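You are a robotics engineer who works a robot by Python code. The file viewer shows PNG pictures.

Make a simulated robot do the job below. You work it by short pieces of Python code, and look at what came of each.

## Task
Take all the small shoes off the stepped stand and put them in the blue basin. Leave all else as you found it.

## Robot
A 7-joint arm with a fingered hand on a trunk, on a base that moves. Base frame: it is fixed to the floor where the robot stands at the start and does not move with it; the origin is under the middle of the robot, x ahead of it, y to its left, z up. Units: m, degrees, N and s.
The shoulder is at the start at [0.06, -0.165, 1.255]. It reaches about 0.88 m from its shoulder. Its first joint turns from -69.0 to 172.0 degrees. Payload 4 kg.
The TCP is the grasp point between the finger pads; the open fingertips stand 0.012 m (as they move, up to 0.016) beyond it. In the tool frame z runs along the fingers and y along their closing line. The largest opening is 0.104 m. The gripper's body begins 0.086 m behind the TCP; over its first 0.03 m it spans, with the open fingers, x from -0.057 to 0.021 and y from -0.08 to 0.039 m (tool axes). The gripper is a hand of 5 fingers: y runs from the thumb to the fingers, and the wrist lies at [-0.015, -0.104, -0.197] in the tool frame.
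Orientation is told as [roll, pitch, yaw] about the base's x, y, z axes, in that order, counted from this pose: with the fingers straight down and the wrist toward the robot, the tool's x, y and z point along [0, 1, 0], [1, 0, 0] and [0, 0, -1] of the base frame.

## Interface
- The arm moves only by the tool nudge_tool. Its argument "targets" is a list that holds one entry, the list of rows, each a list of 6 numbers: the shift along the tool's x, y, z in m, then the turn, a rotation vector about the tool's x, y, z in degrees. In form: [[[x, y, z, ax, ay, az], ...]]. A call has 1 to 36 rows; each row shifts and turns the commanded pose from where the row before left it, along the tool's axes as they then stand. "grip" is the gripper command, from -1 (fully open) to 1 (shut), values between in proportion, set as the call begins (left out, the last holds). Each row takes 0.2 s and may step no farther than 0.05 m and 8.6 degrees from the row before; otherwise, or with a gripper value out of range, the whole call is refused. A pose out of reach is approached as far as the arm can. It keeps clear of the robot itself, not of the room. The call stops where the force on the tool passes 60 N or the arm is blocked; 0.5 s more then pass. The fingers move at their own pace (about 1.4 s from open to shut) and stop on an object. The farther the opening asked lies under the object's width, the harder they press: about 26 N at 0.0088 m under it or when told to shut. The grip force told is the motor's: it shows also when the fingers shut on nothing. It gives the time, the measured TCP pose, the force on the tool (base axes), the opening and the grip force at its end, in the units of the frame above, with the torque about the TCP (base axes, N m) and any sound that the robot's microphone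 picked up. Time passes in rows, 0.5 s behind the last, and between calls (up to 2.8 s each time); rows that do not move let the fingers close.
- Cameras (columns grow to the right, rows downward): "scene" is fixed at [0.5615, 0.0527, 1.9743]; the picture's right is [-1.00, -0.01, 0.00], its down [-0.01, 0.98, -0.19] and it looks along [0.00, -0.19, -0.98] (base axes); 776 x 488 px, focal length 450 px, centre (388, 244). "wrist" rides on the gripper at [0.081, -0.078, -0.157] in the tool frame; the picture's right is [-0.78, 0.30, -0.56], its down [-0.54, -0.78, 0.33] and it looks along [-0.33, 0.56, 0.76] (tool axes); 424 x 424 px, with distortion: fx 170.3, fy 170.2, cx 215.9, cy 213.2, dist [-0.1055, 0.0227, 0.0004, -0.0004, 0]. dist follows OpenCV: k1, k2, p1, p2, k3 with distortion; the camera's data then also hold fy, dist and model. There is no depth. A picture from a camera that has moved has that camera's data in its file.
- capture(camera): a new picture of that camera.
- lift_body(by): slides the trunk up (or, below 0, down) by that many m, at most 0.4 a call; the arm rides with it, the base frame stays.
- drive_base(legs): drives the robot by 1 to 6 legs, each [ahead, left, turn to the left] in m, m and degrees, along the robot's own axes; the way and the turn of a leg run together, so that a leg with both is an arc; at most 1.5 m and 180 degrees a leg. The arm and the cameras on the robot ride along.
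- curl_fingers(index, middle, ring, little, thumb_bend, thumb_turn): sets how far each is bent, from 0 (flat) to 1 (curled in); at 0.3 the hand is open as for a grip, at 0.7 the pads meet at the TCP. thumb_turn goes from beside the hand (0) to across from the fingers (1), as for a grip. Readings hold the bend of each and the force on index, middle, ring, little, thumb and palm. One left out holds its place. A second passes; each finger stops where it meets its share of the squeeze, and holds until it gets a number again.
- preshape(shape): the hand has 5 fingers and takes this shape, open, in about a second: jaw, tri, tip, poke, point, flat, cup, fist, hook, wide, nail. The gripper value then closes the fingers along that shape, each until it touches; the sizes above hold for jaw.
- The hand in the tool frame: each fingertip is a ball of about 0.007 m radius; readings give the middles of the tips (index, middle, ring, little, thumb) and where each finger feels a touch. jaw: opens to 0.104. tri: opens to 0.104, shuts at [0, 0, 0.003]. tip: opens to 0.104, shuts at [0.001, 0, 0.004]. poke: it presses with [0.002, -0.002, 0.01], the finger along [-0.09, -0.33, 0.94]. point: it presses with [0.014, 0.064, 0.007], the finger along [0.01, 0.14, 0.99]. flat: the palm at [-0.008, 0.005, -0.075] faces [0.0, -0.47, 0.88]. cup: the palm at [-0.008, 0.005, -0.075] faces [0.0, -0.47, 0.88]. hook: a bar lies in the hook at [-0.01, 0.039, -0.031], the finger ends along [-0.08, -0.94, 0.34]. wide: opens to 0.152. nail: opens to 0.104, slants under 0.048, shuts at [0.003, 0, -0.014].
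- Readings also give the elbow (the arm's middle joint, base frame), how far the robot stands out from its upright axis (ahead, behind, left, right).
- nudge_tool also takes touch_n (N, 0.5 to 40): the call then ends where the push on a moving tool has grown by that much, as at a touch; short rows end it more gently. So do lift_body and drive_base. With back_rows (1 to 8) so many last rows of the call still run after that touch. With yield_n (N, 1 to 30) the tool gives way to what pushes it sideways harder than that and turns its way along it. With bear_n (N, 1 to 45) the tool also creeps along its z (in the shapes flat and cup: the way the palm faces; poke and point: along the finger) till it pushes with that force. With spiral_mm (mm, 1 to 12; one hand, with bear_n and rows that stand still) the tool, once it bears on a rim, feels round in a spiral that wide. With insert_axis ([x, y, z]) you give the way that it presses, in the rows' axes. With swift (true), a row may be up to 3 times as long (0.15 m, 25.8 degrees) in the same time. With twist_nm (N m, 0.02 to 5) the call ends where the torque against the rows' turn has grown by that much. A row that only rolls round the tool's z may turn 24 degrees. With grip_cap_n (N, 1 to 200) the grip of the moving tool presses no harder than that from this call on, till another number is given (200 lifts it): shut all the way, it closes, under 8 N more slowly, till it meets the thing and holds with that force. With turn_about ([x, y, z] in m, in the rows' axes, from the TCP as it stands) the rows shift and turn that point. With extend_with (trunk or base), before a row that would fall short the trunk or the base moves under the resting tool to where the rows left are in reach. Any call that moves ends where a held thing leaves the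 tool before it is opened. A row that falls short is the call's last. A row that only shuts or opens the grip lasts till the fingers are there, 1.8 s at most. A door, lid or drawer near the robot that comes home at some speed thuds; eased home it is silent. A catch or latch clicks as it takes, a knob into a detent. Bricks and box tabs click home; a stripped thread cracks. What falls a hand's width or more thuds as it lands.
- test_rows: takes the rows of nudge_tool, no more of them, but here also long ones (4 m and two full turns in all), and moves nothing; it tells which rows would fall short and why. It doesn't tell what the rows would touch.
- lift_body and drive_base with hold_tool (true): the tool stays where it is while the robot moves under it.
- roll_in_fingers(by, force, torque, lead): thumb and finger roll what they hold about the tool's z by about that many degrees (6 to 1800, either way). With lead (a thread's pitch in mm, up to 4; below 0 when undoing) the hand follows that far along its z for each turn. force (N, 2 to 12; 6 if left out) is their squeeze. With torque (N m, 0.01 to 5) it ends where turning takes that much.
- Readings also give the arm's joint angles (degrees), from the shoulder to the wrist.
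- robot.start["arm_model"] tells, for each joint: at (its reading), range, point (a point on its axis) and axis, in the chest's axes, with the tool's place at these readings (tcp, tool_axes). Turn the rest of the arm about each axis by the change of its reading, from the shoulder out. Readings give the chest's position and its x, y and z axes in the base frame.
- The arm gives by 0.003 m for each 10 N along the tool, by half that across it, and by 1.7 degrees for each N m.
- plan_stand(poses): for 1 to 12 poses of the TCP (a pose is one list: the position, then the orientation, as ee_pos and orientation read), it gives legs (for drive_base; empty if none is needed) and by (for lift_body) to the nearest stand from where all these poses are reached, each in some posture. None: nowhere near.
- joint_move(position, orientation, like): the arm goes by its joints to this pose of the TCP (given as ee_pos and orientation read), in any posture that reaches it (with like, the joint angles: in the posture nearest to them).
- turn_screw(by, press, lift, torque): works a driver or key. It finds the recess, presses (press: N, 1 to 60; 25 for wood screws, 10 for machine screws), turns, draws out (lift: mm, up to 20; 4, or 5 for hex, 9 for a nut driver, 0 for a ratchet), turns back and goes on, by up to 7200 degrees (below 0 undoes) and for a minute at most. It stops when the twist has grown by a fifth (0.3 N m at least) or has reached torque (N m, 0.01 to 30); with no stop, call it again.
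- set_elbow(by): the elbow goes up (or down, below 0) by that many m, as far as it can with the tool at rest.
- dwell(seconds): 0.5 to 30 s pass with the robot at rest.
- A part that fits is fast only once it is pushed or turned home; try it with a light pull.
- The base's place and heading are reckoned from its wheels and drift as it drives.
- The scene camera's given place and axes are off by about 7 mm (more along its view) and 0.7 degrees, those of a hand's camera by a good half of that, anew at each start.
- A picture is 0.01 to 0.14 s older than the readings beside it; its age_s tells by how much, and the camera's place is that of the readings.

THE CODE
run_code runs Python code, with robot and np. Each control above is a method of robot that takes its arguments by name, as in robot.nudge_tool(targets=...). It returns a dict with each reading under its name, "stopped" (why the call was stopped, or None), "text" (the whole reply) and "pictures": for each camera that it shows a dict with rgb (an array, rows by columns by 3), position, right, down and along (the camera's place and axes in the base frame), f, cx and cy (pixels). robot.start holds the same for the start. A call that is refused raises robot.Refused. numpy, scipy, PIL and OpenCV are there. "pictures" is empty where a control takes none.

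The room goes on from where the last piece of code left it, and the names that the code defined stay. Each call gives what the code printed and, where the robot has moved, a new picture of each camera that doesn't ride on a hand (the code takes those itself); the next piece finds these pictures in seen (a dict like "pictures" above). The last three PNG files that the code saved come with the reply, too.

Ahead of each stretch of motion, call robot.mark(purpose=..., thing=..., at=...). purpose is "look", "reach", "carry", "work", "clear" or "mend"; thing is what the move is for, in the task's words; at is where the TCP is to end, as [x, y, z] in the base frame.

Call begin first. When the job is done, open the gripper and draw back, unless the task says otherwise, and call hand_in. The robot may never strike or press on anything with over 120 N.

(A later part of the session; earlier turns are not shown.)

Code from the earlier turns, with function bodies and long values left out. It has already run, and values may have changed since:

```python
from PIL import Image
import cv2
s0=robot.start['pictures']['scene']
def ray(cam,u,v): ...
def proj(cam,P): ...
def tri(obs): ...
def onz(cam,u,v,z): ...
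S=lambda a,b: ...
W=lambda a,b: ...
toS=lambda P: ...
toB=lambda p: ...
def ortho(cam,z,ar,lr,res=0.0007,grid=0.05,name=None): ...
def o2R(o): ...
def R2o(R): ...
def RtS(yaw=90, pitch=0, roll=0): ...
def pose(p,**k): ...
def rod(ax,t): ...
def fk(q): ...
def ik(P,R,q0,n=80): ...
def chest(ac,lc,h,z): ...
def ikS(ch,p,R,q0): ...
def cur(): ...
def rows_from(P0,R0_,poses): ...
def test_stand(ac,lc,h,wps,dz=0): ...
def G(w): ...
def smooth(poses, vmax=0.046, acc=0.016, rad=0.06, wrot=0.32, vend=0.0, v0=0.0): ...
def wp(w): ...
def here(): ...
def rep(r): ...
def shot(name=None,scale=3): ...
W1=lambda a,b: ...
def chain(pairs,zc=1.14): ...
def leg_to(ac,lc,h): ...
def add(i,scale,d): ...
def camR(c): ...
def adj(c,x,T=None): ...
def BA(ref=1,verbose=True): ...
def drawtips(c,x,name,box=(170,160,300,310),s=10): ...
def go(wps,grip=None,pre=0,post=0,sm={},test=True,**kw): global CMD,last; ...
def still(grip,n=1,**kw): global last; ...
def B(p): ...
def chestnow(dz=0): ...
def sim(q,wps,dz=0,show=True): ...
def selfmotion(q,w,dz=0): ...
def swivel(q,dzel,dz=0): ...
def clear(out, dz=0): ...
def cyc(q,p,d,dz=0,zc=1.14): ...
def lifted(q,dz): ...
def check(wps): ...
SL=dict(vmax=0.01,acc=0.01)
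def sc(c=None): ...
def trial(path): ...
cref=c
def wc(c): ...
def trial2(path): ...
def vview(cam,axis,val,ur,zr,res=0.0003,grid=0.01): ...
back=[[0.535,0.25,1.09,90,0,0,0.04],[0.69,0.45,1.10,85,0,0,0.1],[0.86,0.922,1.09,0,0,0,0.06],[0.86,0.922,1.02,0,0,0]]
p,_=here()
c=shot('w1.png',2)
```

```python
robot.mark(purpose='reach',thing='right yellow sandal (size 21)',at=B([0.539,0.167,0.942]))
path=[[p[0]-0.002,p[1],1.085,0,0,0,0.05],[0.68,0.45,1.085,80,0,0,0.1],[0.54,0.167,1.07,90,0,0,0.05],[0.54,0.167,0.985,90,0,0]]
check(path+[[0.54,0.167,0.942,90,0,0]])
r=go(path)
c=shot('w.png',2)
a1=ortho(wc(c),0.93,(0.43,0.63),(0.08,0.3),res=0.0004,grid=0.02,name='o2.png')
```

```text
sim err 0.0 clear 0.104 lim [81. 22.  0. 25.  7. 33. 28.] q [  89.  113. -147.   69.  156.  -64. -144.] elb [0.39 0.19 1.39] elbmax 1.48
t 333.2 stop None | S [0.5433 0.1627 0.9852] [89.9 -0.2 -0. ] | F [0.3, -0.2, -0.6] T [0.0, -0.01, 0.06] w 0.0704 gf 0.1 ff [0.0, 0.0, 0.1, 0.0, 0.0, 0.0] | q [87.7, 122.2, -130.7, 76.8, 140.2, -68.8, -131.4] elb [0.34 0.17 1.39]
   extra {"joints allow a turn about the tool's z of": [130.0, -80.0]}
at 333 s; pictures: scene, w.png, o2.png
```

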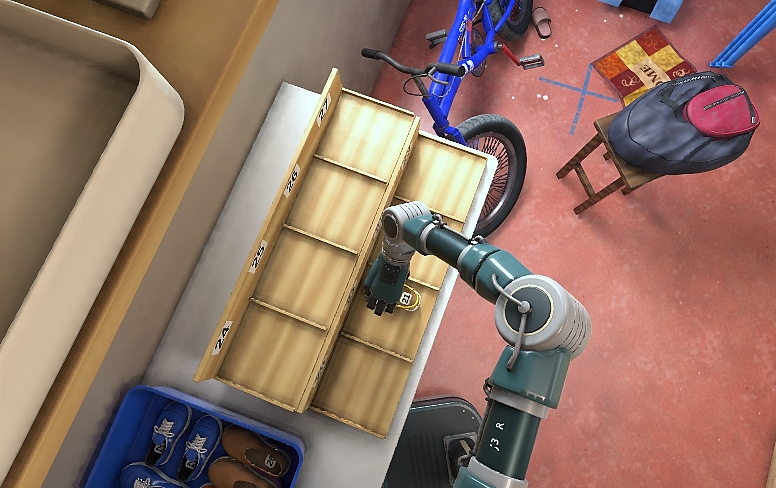

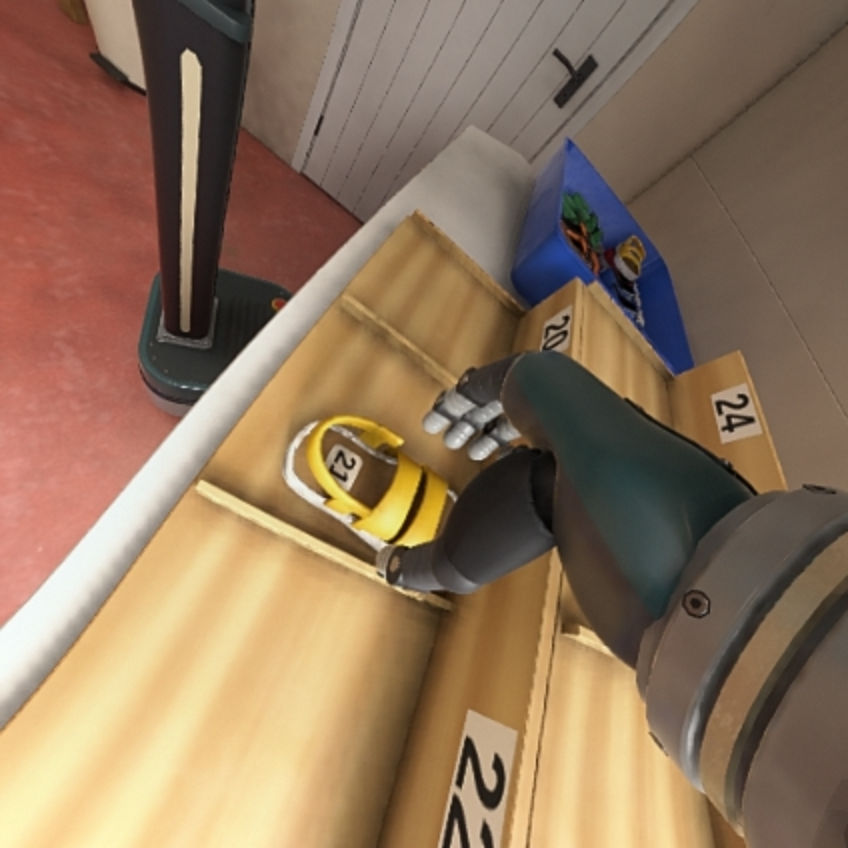

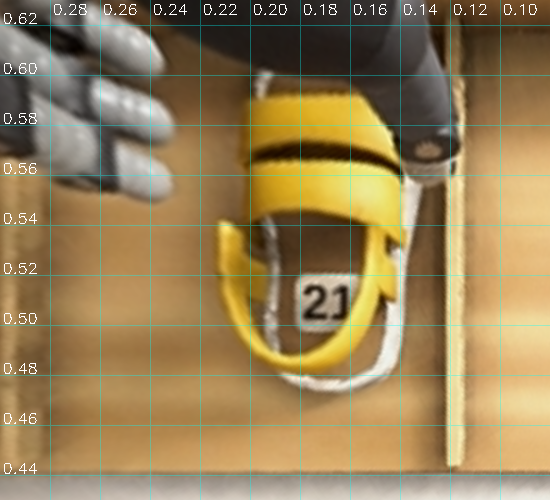

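```python
r=go([[0.541,0.169,0.942,90,0,0]],grip=G(0.066),touch_n=4,sm=SL)
p,_=here()
assert p[2]<0.947
r=still(1,n=3,grip_cap_n=14);print(r['fingertips'])
assert r['finger forces'][4]>6 and r['grip_width']>0.04
c=shot('w0.png',2)
robot.mark(purpose='carry',thing='right yellow sandal (size 21) to the blue basin',at=B([0.858,0.667,0.977]))
back=[[0.533,0.169,1.09,90,0,0,0.05],[0.69,0.45,1.105,90,0,0,0.08],[0.76,0.60,1.10,90,0,0,0.06],[0.858,0.668,1.09,90,0,0,0.04],[0.858,0.668,1.02,90,0,0]]
o=check(back+[[0.858,0.668,0.97,90,0,0]]);trial2(back+[[0.858,0.668,0.965,90,0,0]])
```

```text
(resync [ 0.0016 -0.0051  0.0002] )
t 335.4 stop None | S [0.5424 0.1707 0.9427] [90.4  0.2 -0. ] | F [-0.4, -0.9, -0.3] T [-0.02, 0.0, 0.0] w 0.0682 gf 0.1 ff [0.0, 0.0, 0.0, 0.1, 0.0, 0.1] | q [100.7, 122.5, -140.2, 73.1, 134.2, -68.7, -130.5] elb [0.34 0.18 1.35]
   extra {"joints allow a turn about the tool's z of": [130.0, -80.0]}
t 337.1 stop None | S [0.5419 0.1708 0.9422] [90.4  0.2 -0. ] | F [-0.9, 0.0, 0.9] T [0.04, -0.03, 0.0] w 0.0471 gf 14.0 ff [6.6, 4.4, 0.9, 0.1, 12.0, 0.0] | q [100.8, 122.6, -140.3, 73.1, 134.1, -68.6, -130.5] elb [0.34 0.18 1.35]
   extra {'mean force': [0.08, -0.07, 0.22], 'touch': [[0.0061, 0.0243, 0.005], [-0.0115, 0.0238, 0.0084], [-0.0268, 0.0249, 0.0023], None, [0.0008, -0.0308, 0.004]], "joints allow a turn about the tool's z of": [130.0, -80.0]}
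[[0.0059, 0.0271, 0.0041], [-0.0108, 0.0283, 0.0043], [-0.0287, 0.0311, -0.0003], [-0.0424, 0.0235, -0.0118], [0.0006, -0.0378, 0.0032]]
  sim err 0.0 clear 0.115 lim [72. 16. 11. 34. 30. 38. 43.] q [ 64.  52. -89.  62. 123. -47. -71.] elb [0.64 0.39 1.3 ] elbmax 1.43
     real: every row is in reach
at 337 s; pictures: scene, w0.png
```

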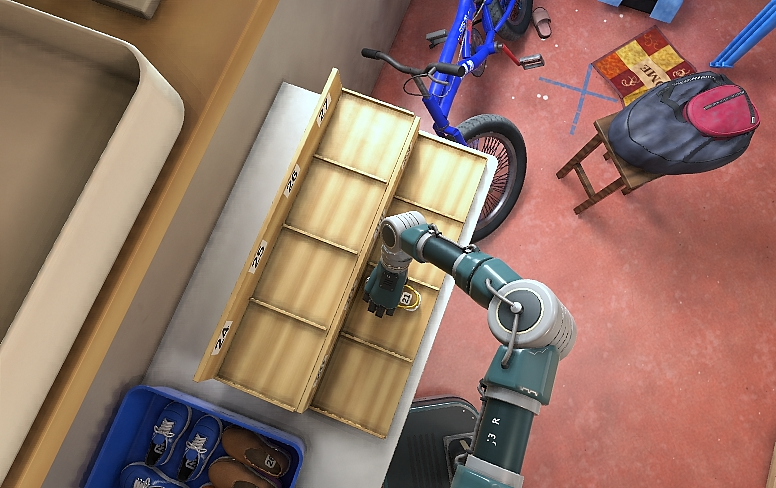

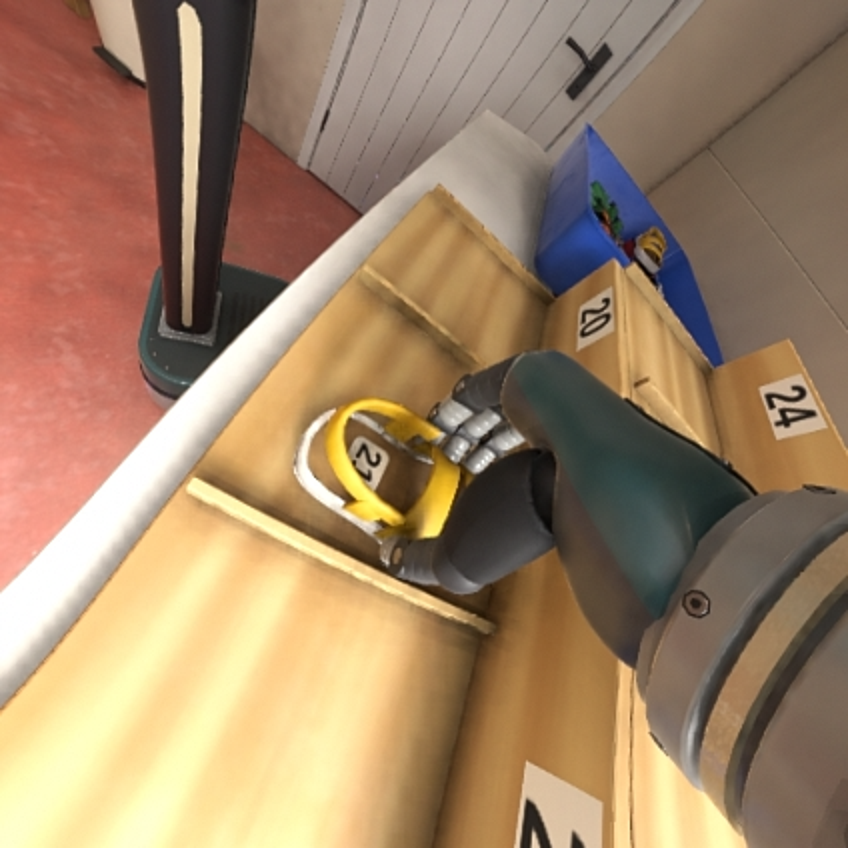

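```python
r=go(back)
c=shot('w.png',2)
a1=ortho(wc(c),0.953,(0.72,1.0),(0.52,0.9),res=0.0005,grid=0.02,name='o2.png')
```

```text
t 342.4 stop None | S [0.8561 0.6708 1.0164] [90.4  0.3 -0. ] | F [0.1, -0.2, -0.6] T [0.03, -0.02, -0.02] w 0.0445 gf 13.9 ff [7.6, 4.5, 1.5, 0.0, 13.9, 0.0] | q [70.9, 55.7, -91.7, 70.0, 121.0, -48.2, -64.7] elb [0.64 0.38 1.33]
   extra {'touch': [[0.0056, 0.0233, 0.0053], [-0.0115, 0.0222, 0.0065], [-0.0263, 0.0241, 0.0021], None, [0.0017, -0.0315, 0.004]], "joints allow a turn about the tool's z of": [20.0, -60.0]}
at 342 s; pictures: scene, w.png, o2.png
```

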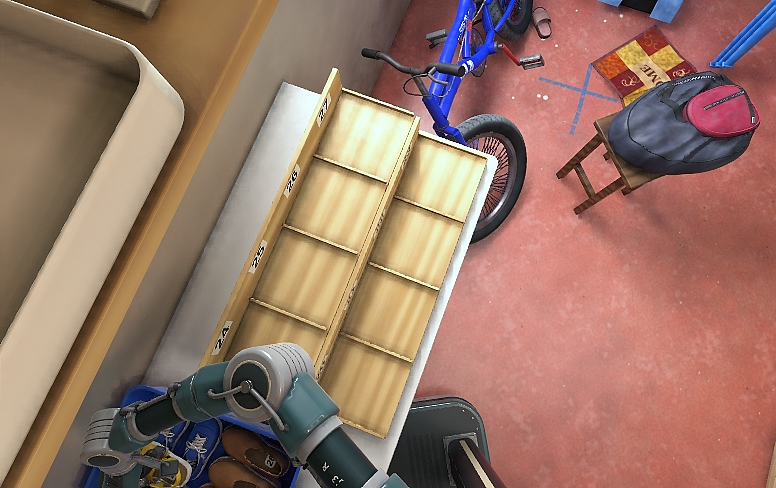

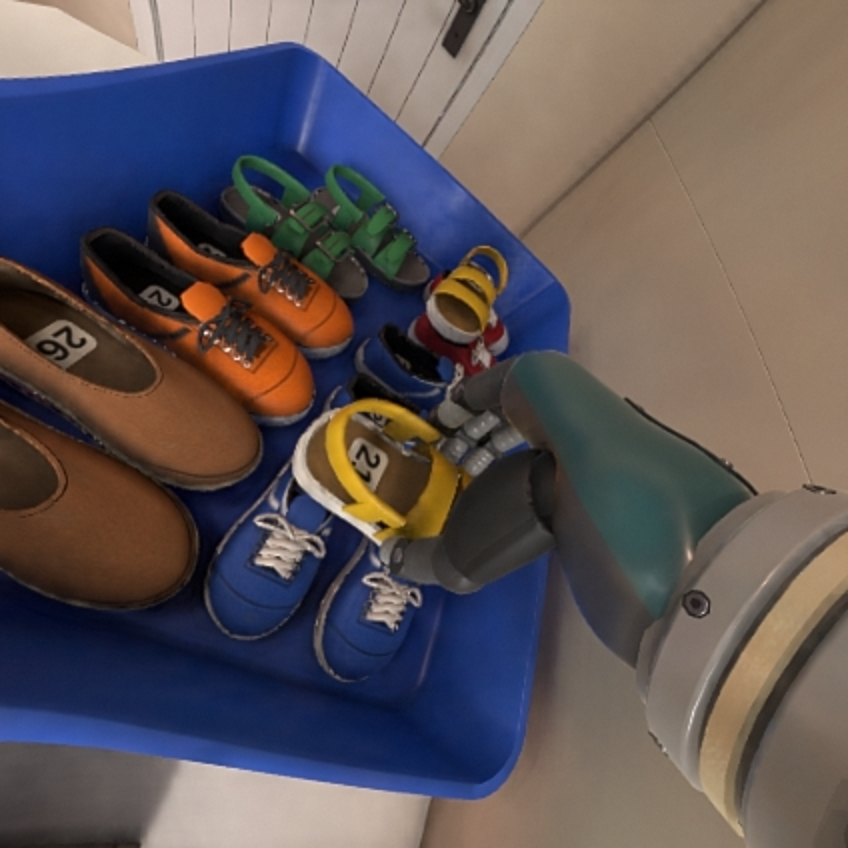

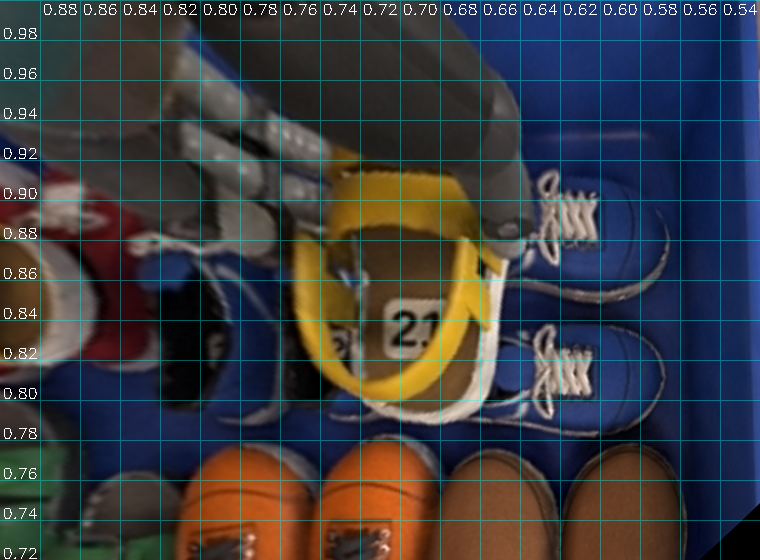

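```python
r=go([[0.857,0.671,0.96,90,0,0]],touch_n=3,sm=SL)
c=shot('w0.png',2)
p,_=here()
assert p[2]<0.99
robot.mark(purpose='clear',thing='right yellow sandal (size 21)',at=B([0.66,0.66,1.18]))
r=still(G(0.072))
c=shot('w1.png',2)
```

```text
t 345.2 stop stopped in row 7: the force on the tool changed by as much as was asked; the commanded pose now lies on the row's line, as far along as the tool got | S [0.8533 0.6733 0.9695] [90.5  0.3 -0.1] | F [-0.4, 0.7, 0.8] T [-0.02, 0.01, 0.0] w 0.0445 gf 14.1 ff [7.8, 4.7, 1.2, 0.0, 13.5, 0.0] | q [66.1, 52.1, -91.5, 64.4, 123.6, -45.5, -70.3] elb [0.64 0.39 1.31]
   extra {'touch': [[0.0057, 0.0229, 0.0052], [-0.0106, 0.0223, 0.0055], [-0.027, 0.0244, 0.0025], None, [0.001, -0.0332, 0.0043]], "joints allow a turn about the tool's z of": [20.0, -50.0], 'stopped in row 7': "the force on the tool changed by as much as was asked; the commanded pose now lies on the row's line, as far along as the tool got"}
t 346.5 stop None | S [0.8534 0.6729 0.9693] [90.4  0.2 -0. ] | F [0.2, 0.3, 0.3] T [0.0, -0.02, 0.02] w 0.0721 gf 0.0 ff [0.1, 0.0, 0.0, 0.0, 0.1, 0.0] | q [65.9, 52.2, -91.4, 64.4, 123.8, -45.5, -70.5] elb [0.64 0.4  1.31]
   extra {'mean force': [-0.35, 0.23, 0.47], "joints allow a turn about the tool's z of": [20.0, -50.0]}
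at 347 s; pictures: scene, w0.png, w1.png
```

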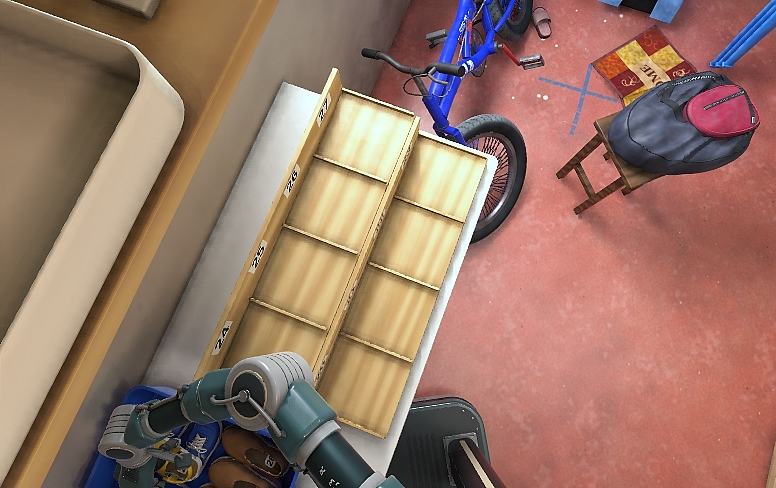

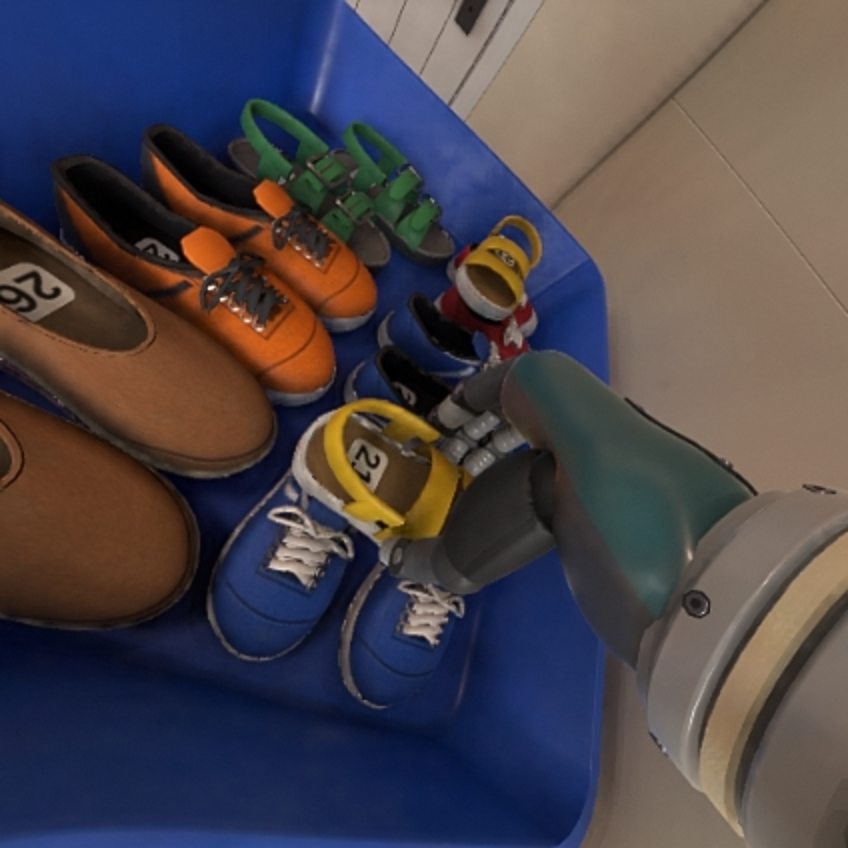

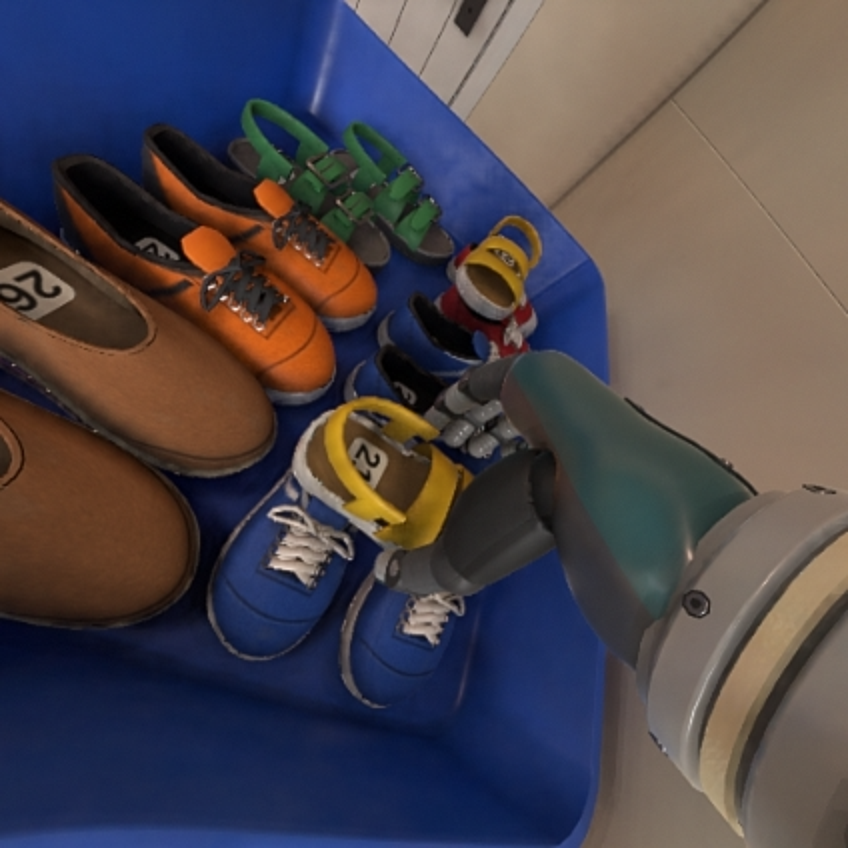

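```python
r=go([[p[0],p[1],1.05,90,0,0]])
path=[[0.84,0.67,1.14,90,0,0,0.06],[0.66,0.66,1.19,90,0,0]]
check(path)
r=go(path,grip=-1)
c=shot('w.png',3)
s1=robot.capture(camera='scene')['pictures']['scene']
bl=cv2.addWeighted(s0['rgb'],.5,s1['rgb'],.5,0)
Image.fromarray(bl).resize((1552,976),Image.LANCZOS).save('blend.png')
a1=ortho(wc(cref),1.0,(0.54,1.02),(0.47,1.1),res=0.0008);a2=ortho(wc(c),1.0,(0.54,1.02),(0.47,1.1),res=0.0008)
Image.fromarray(np.hstack([a1,a2])).save('o1.png')
```

```text
t 347.7 stop None | S [0.8522 0.6753 1.0519] [90.  -0.1  0.3] | F [-0.8, 0.4, 0.4] T [0.02, 0.0, 0.01] w 0.0719 gf 0.1 ff [0.0, 0.1, 0.0, 0.0, 0.0, 0.0] | q [75.5, 58.0, -93.5, 74.7, 119.7, -48.8, -60.3] elb [0.64 0.37 1.34]
   extra {"joints allow a turn about the tool's z of": [30.0, -110.0]}
  sim err 0.0 clear 0.196 lim [ 77.  65.  52.  19.  45.  61. 113.] q [ 93.  82. -94. 125. 102. -53. -22.] elb [0.56 0.26 1.4 ] elbmax 1.4
t 350.4 stop None | S [0.6606 0.6616 1.1897] [89.9 -0.   0.3] | F [0.1, 0.3, 0.3] T [0.02, -0.03, -0.04] w 0.0985 gf 0.1 ff [0.1, 0.1, 0.1, 0.0, 0.0, 0.0] | q [90.0, 81.1, -91.4, 125.6, 101.0, -53.4, -20.2] elb [0.57 0.26 1.4 ]
   extra {"joints allow a turn about the tool's z of": [150.0, -180.0]}
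at 350 s; pictures: scene, w.png, blend.png, o1.png
```

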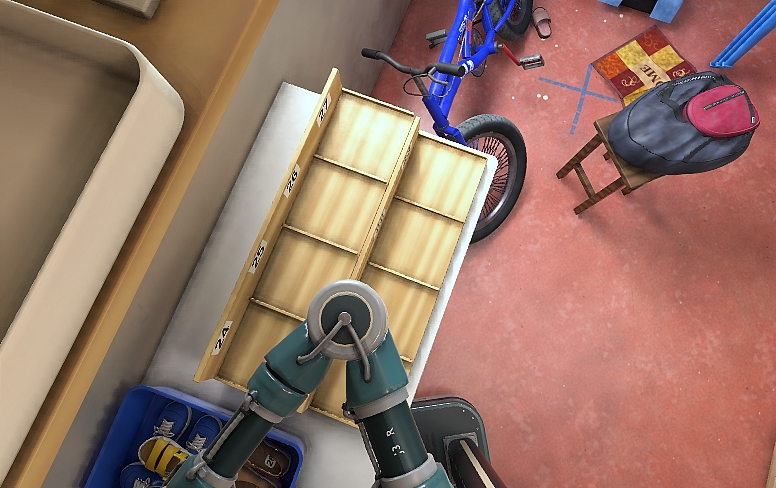

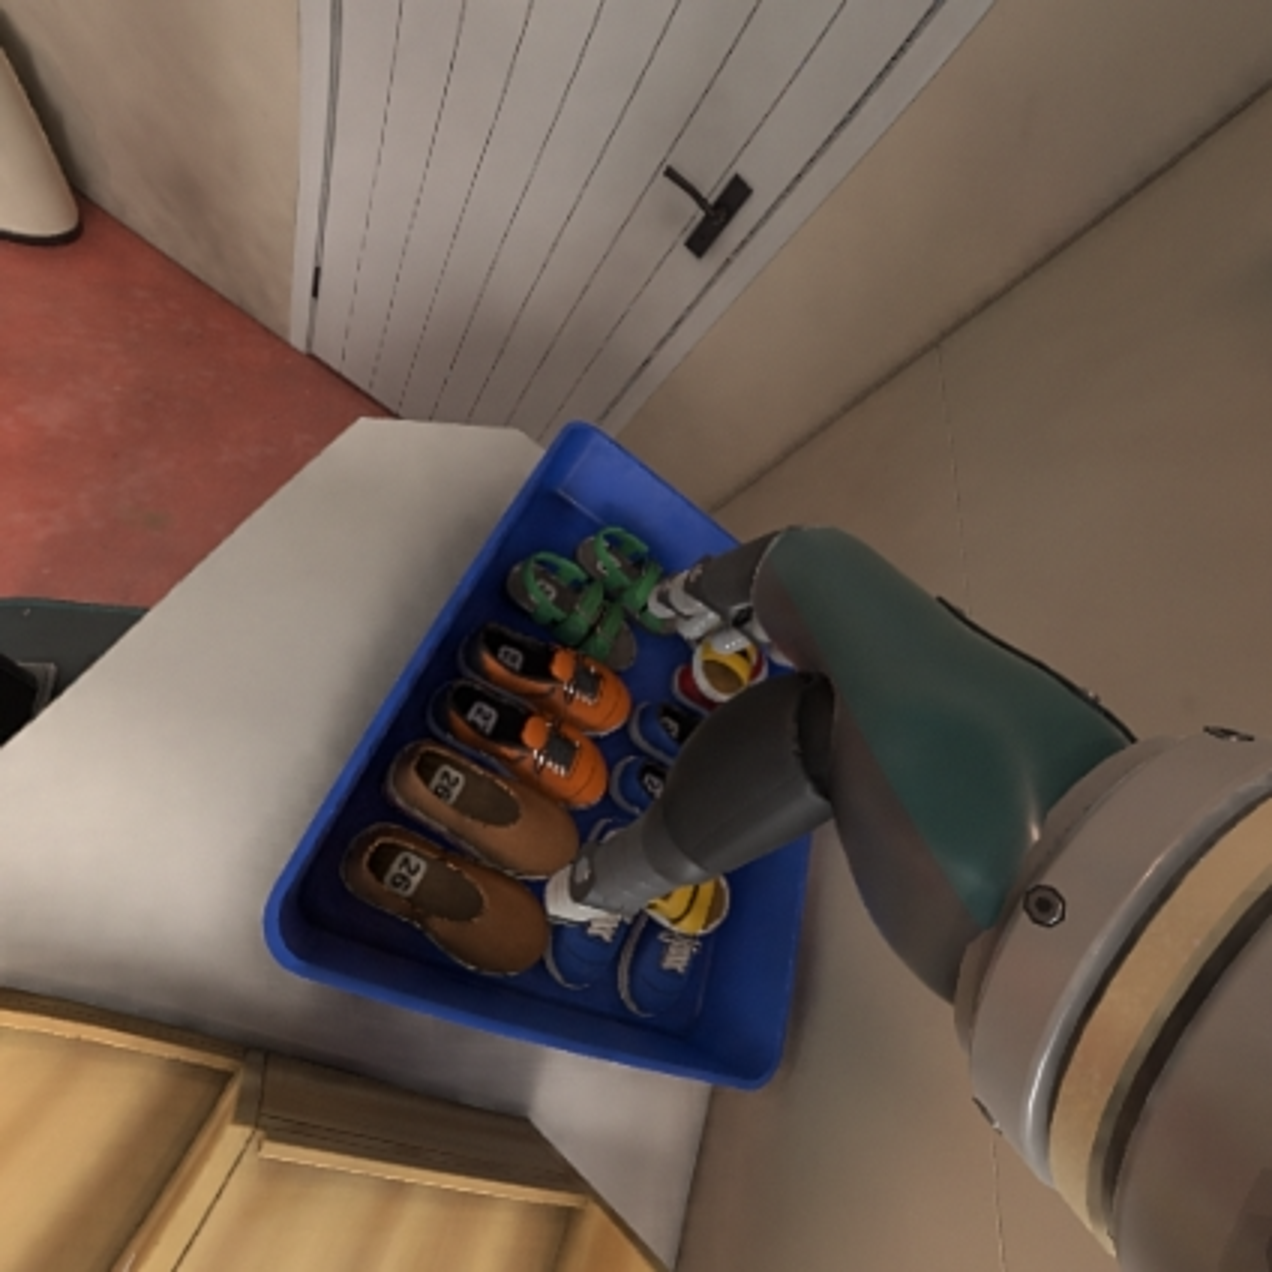

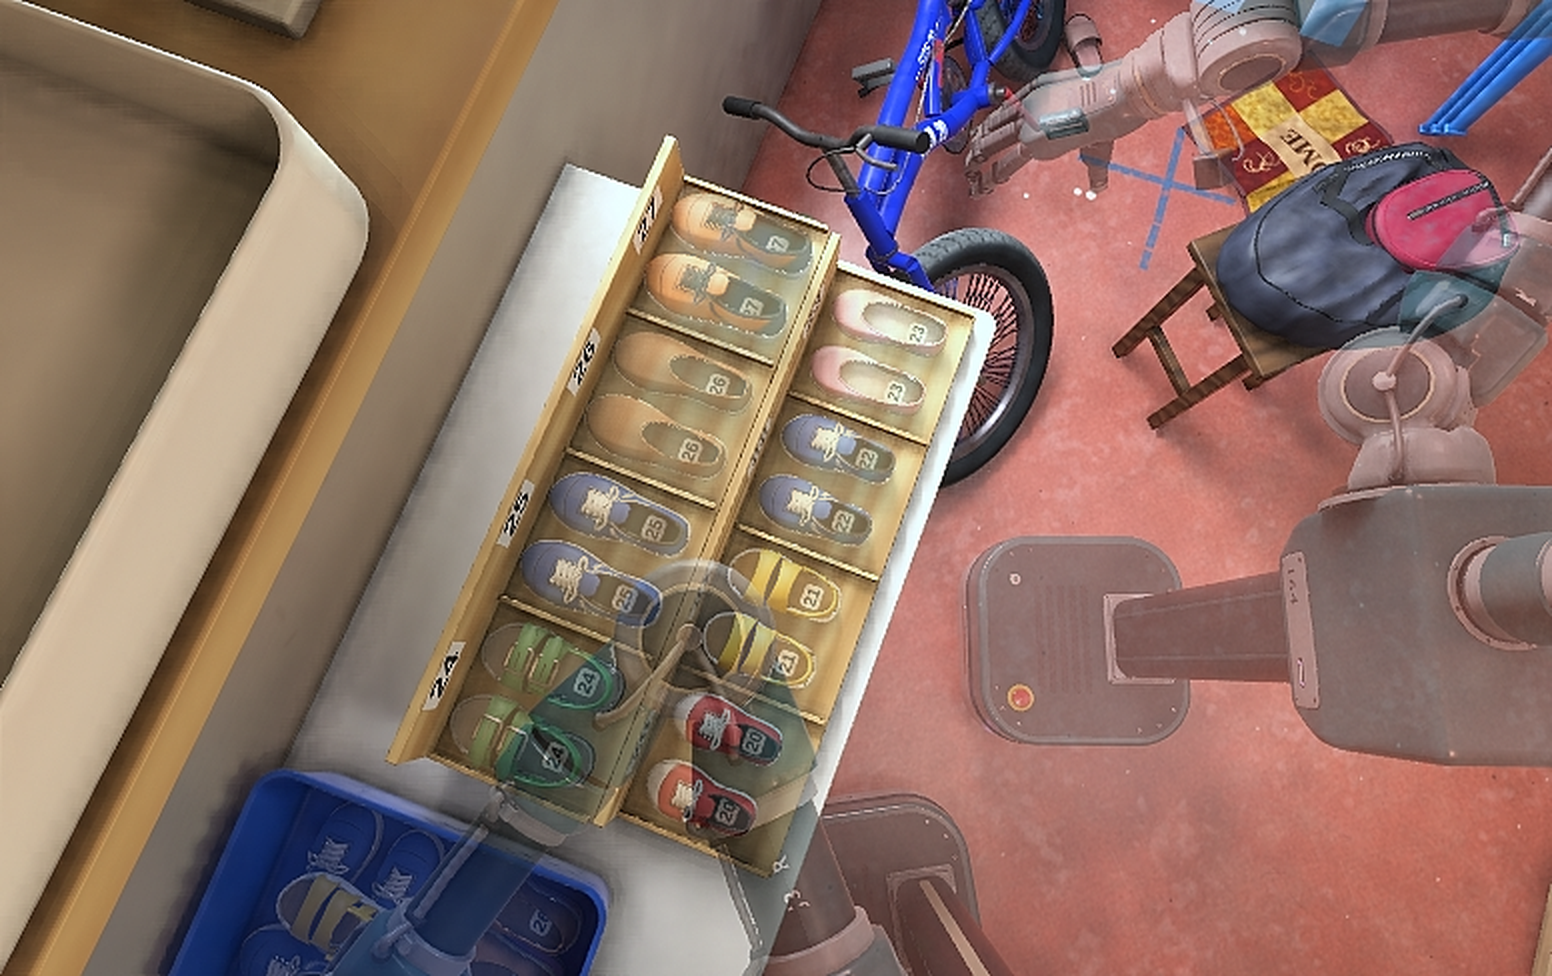

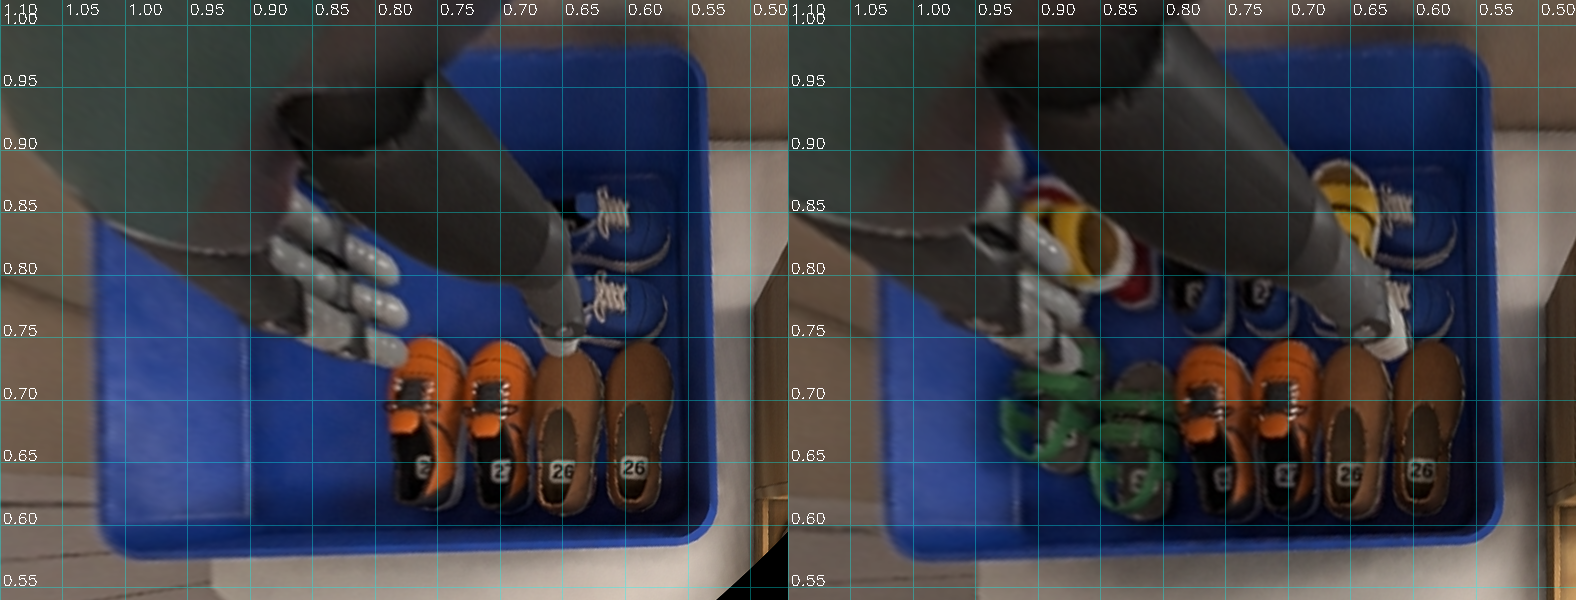

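Request:
hand_in()

```text
Handed in.
```

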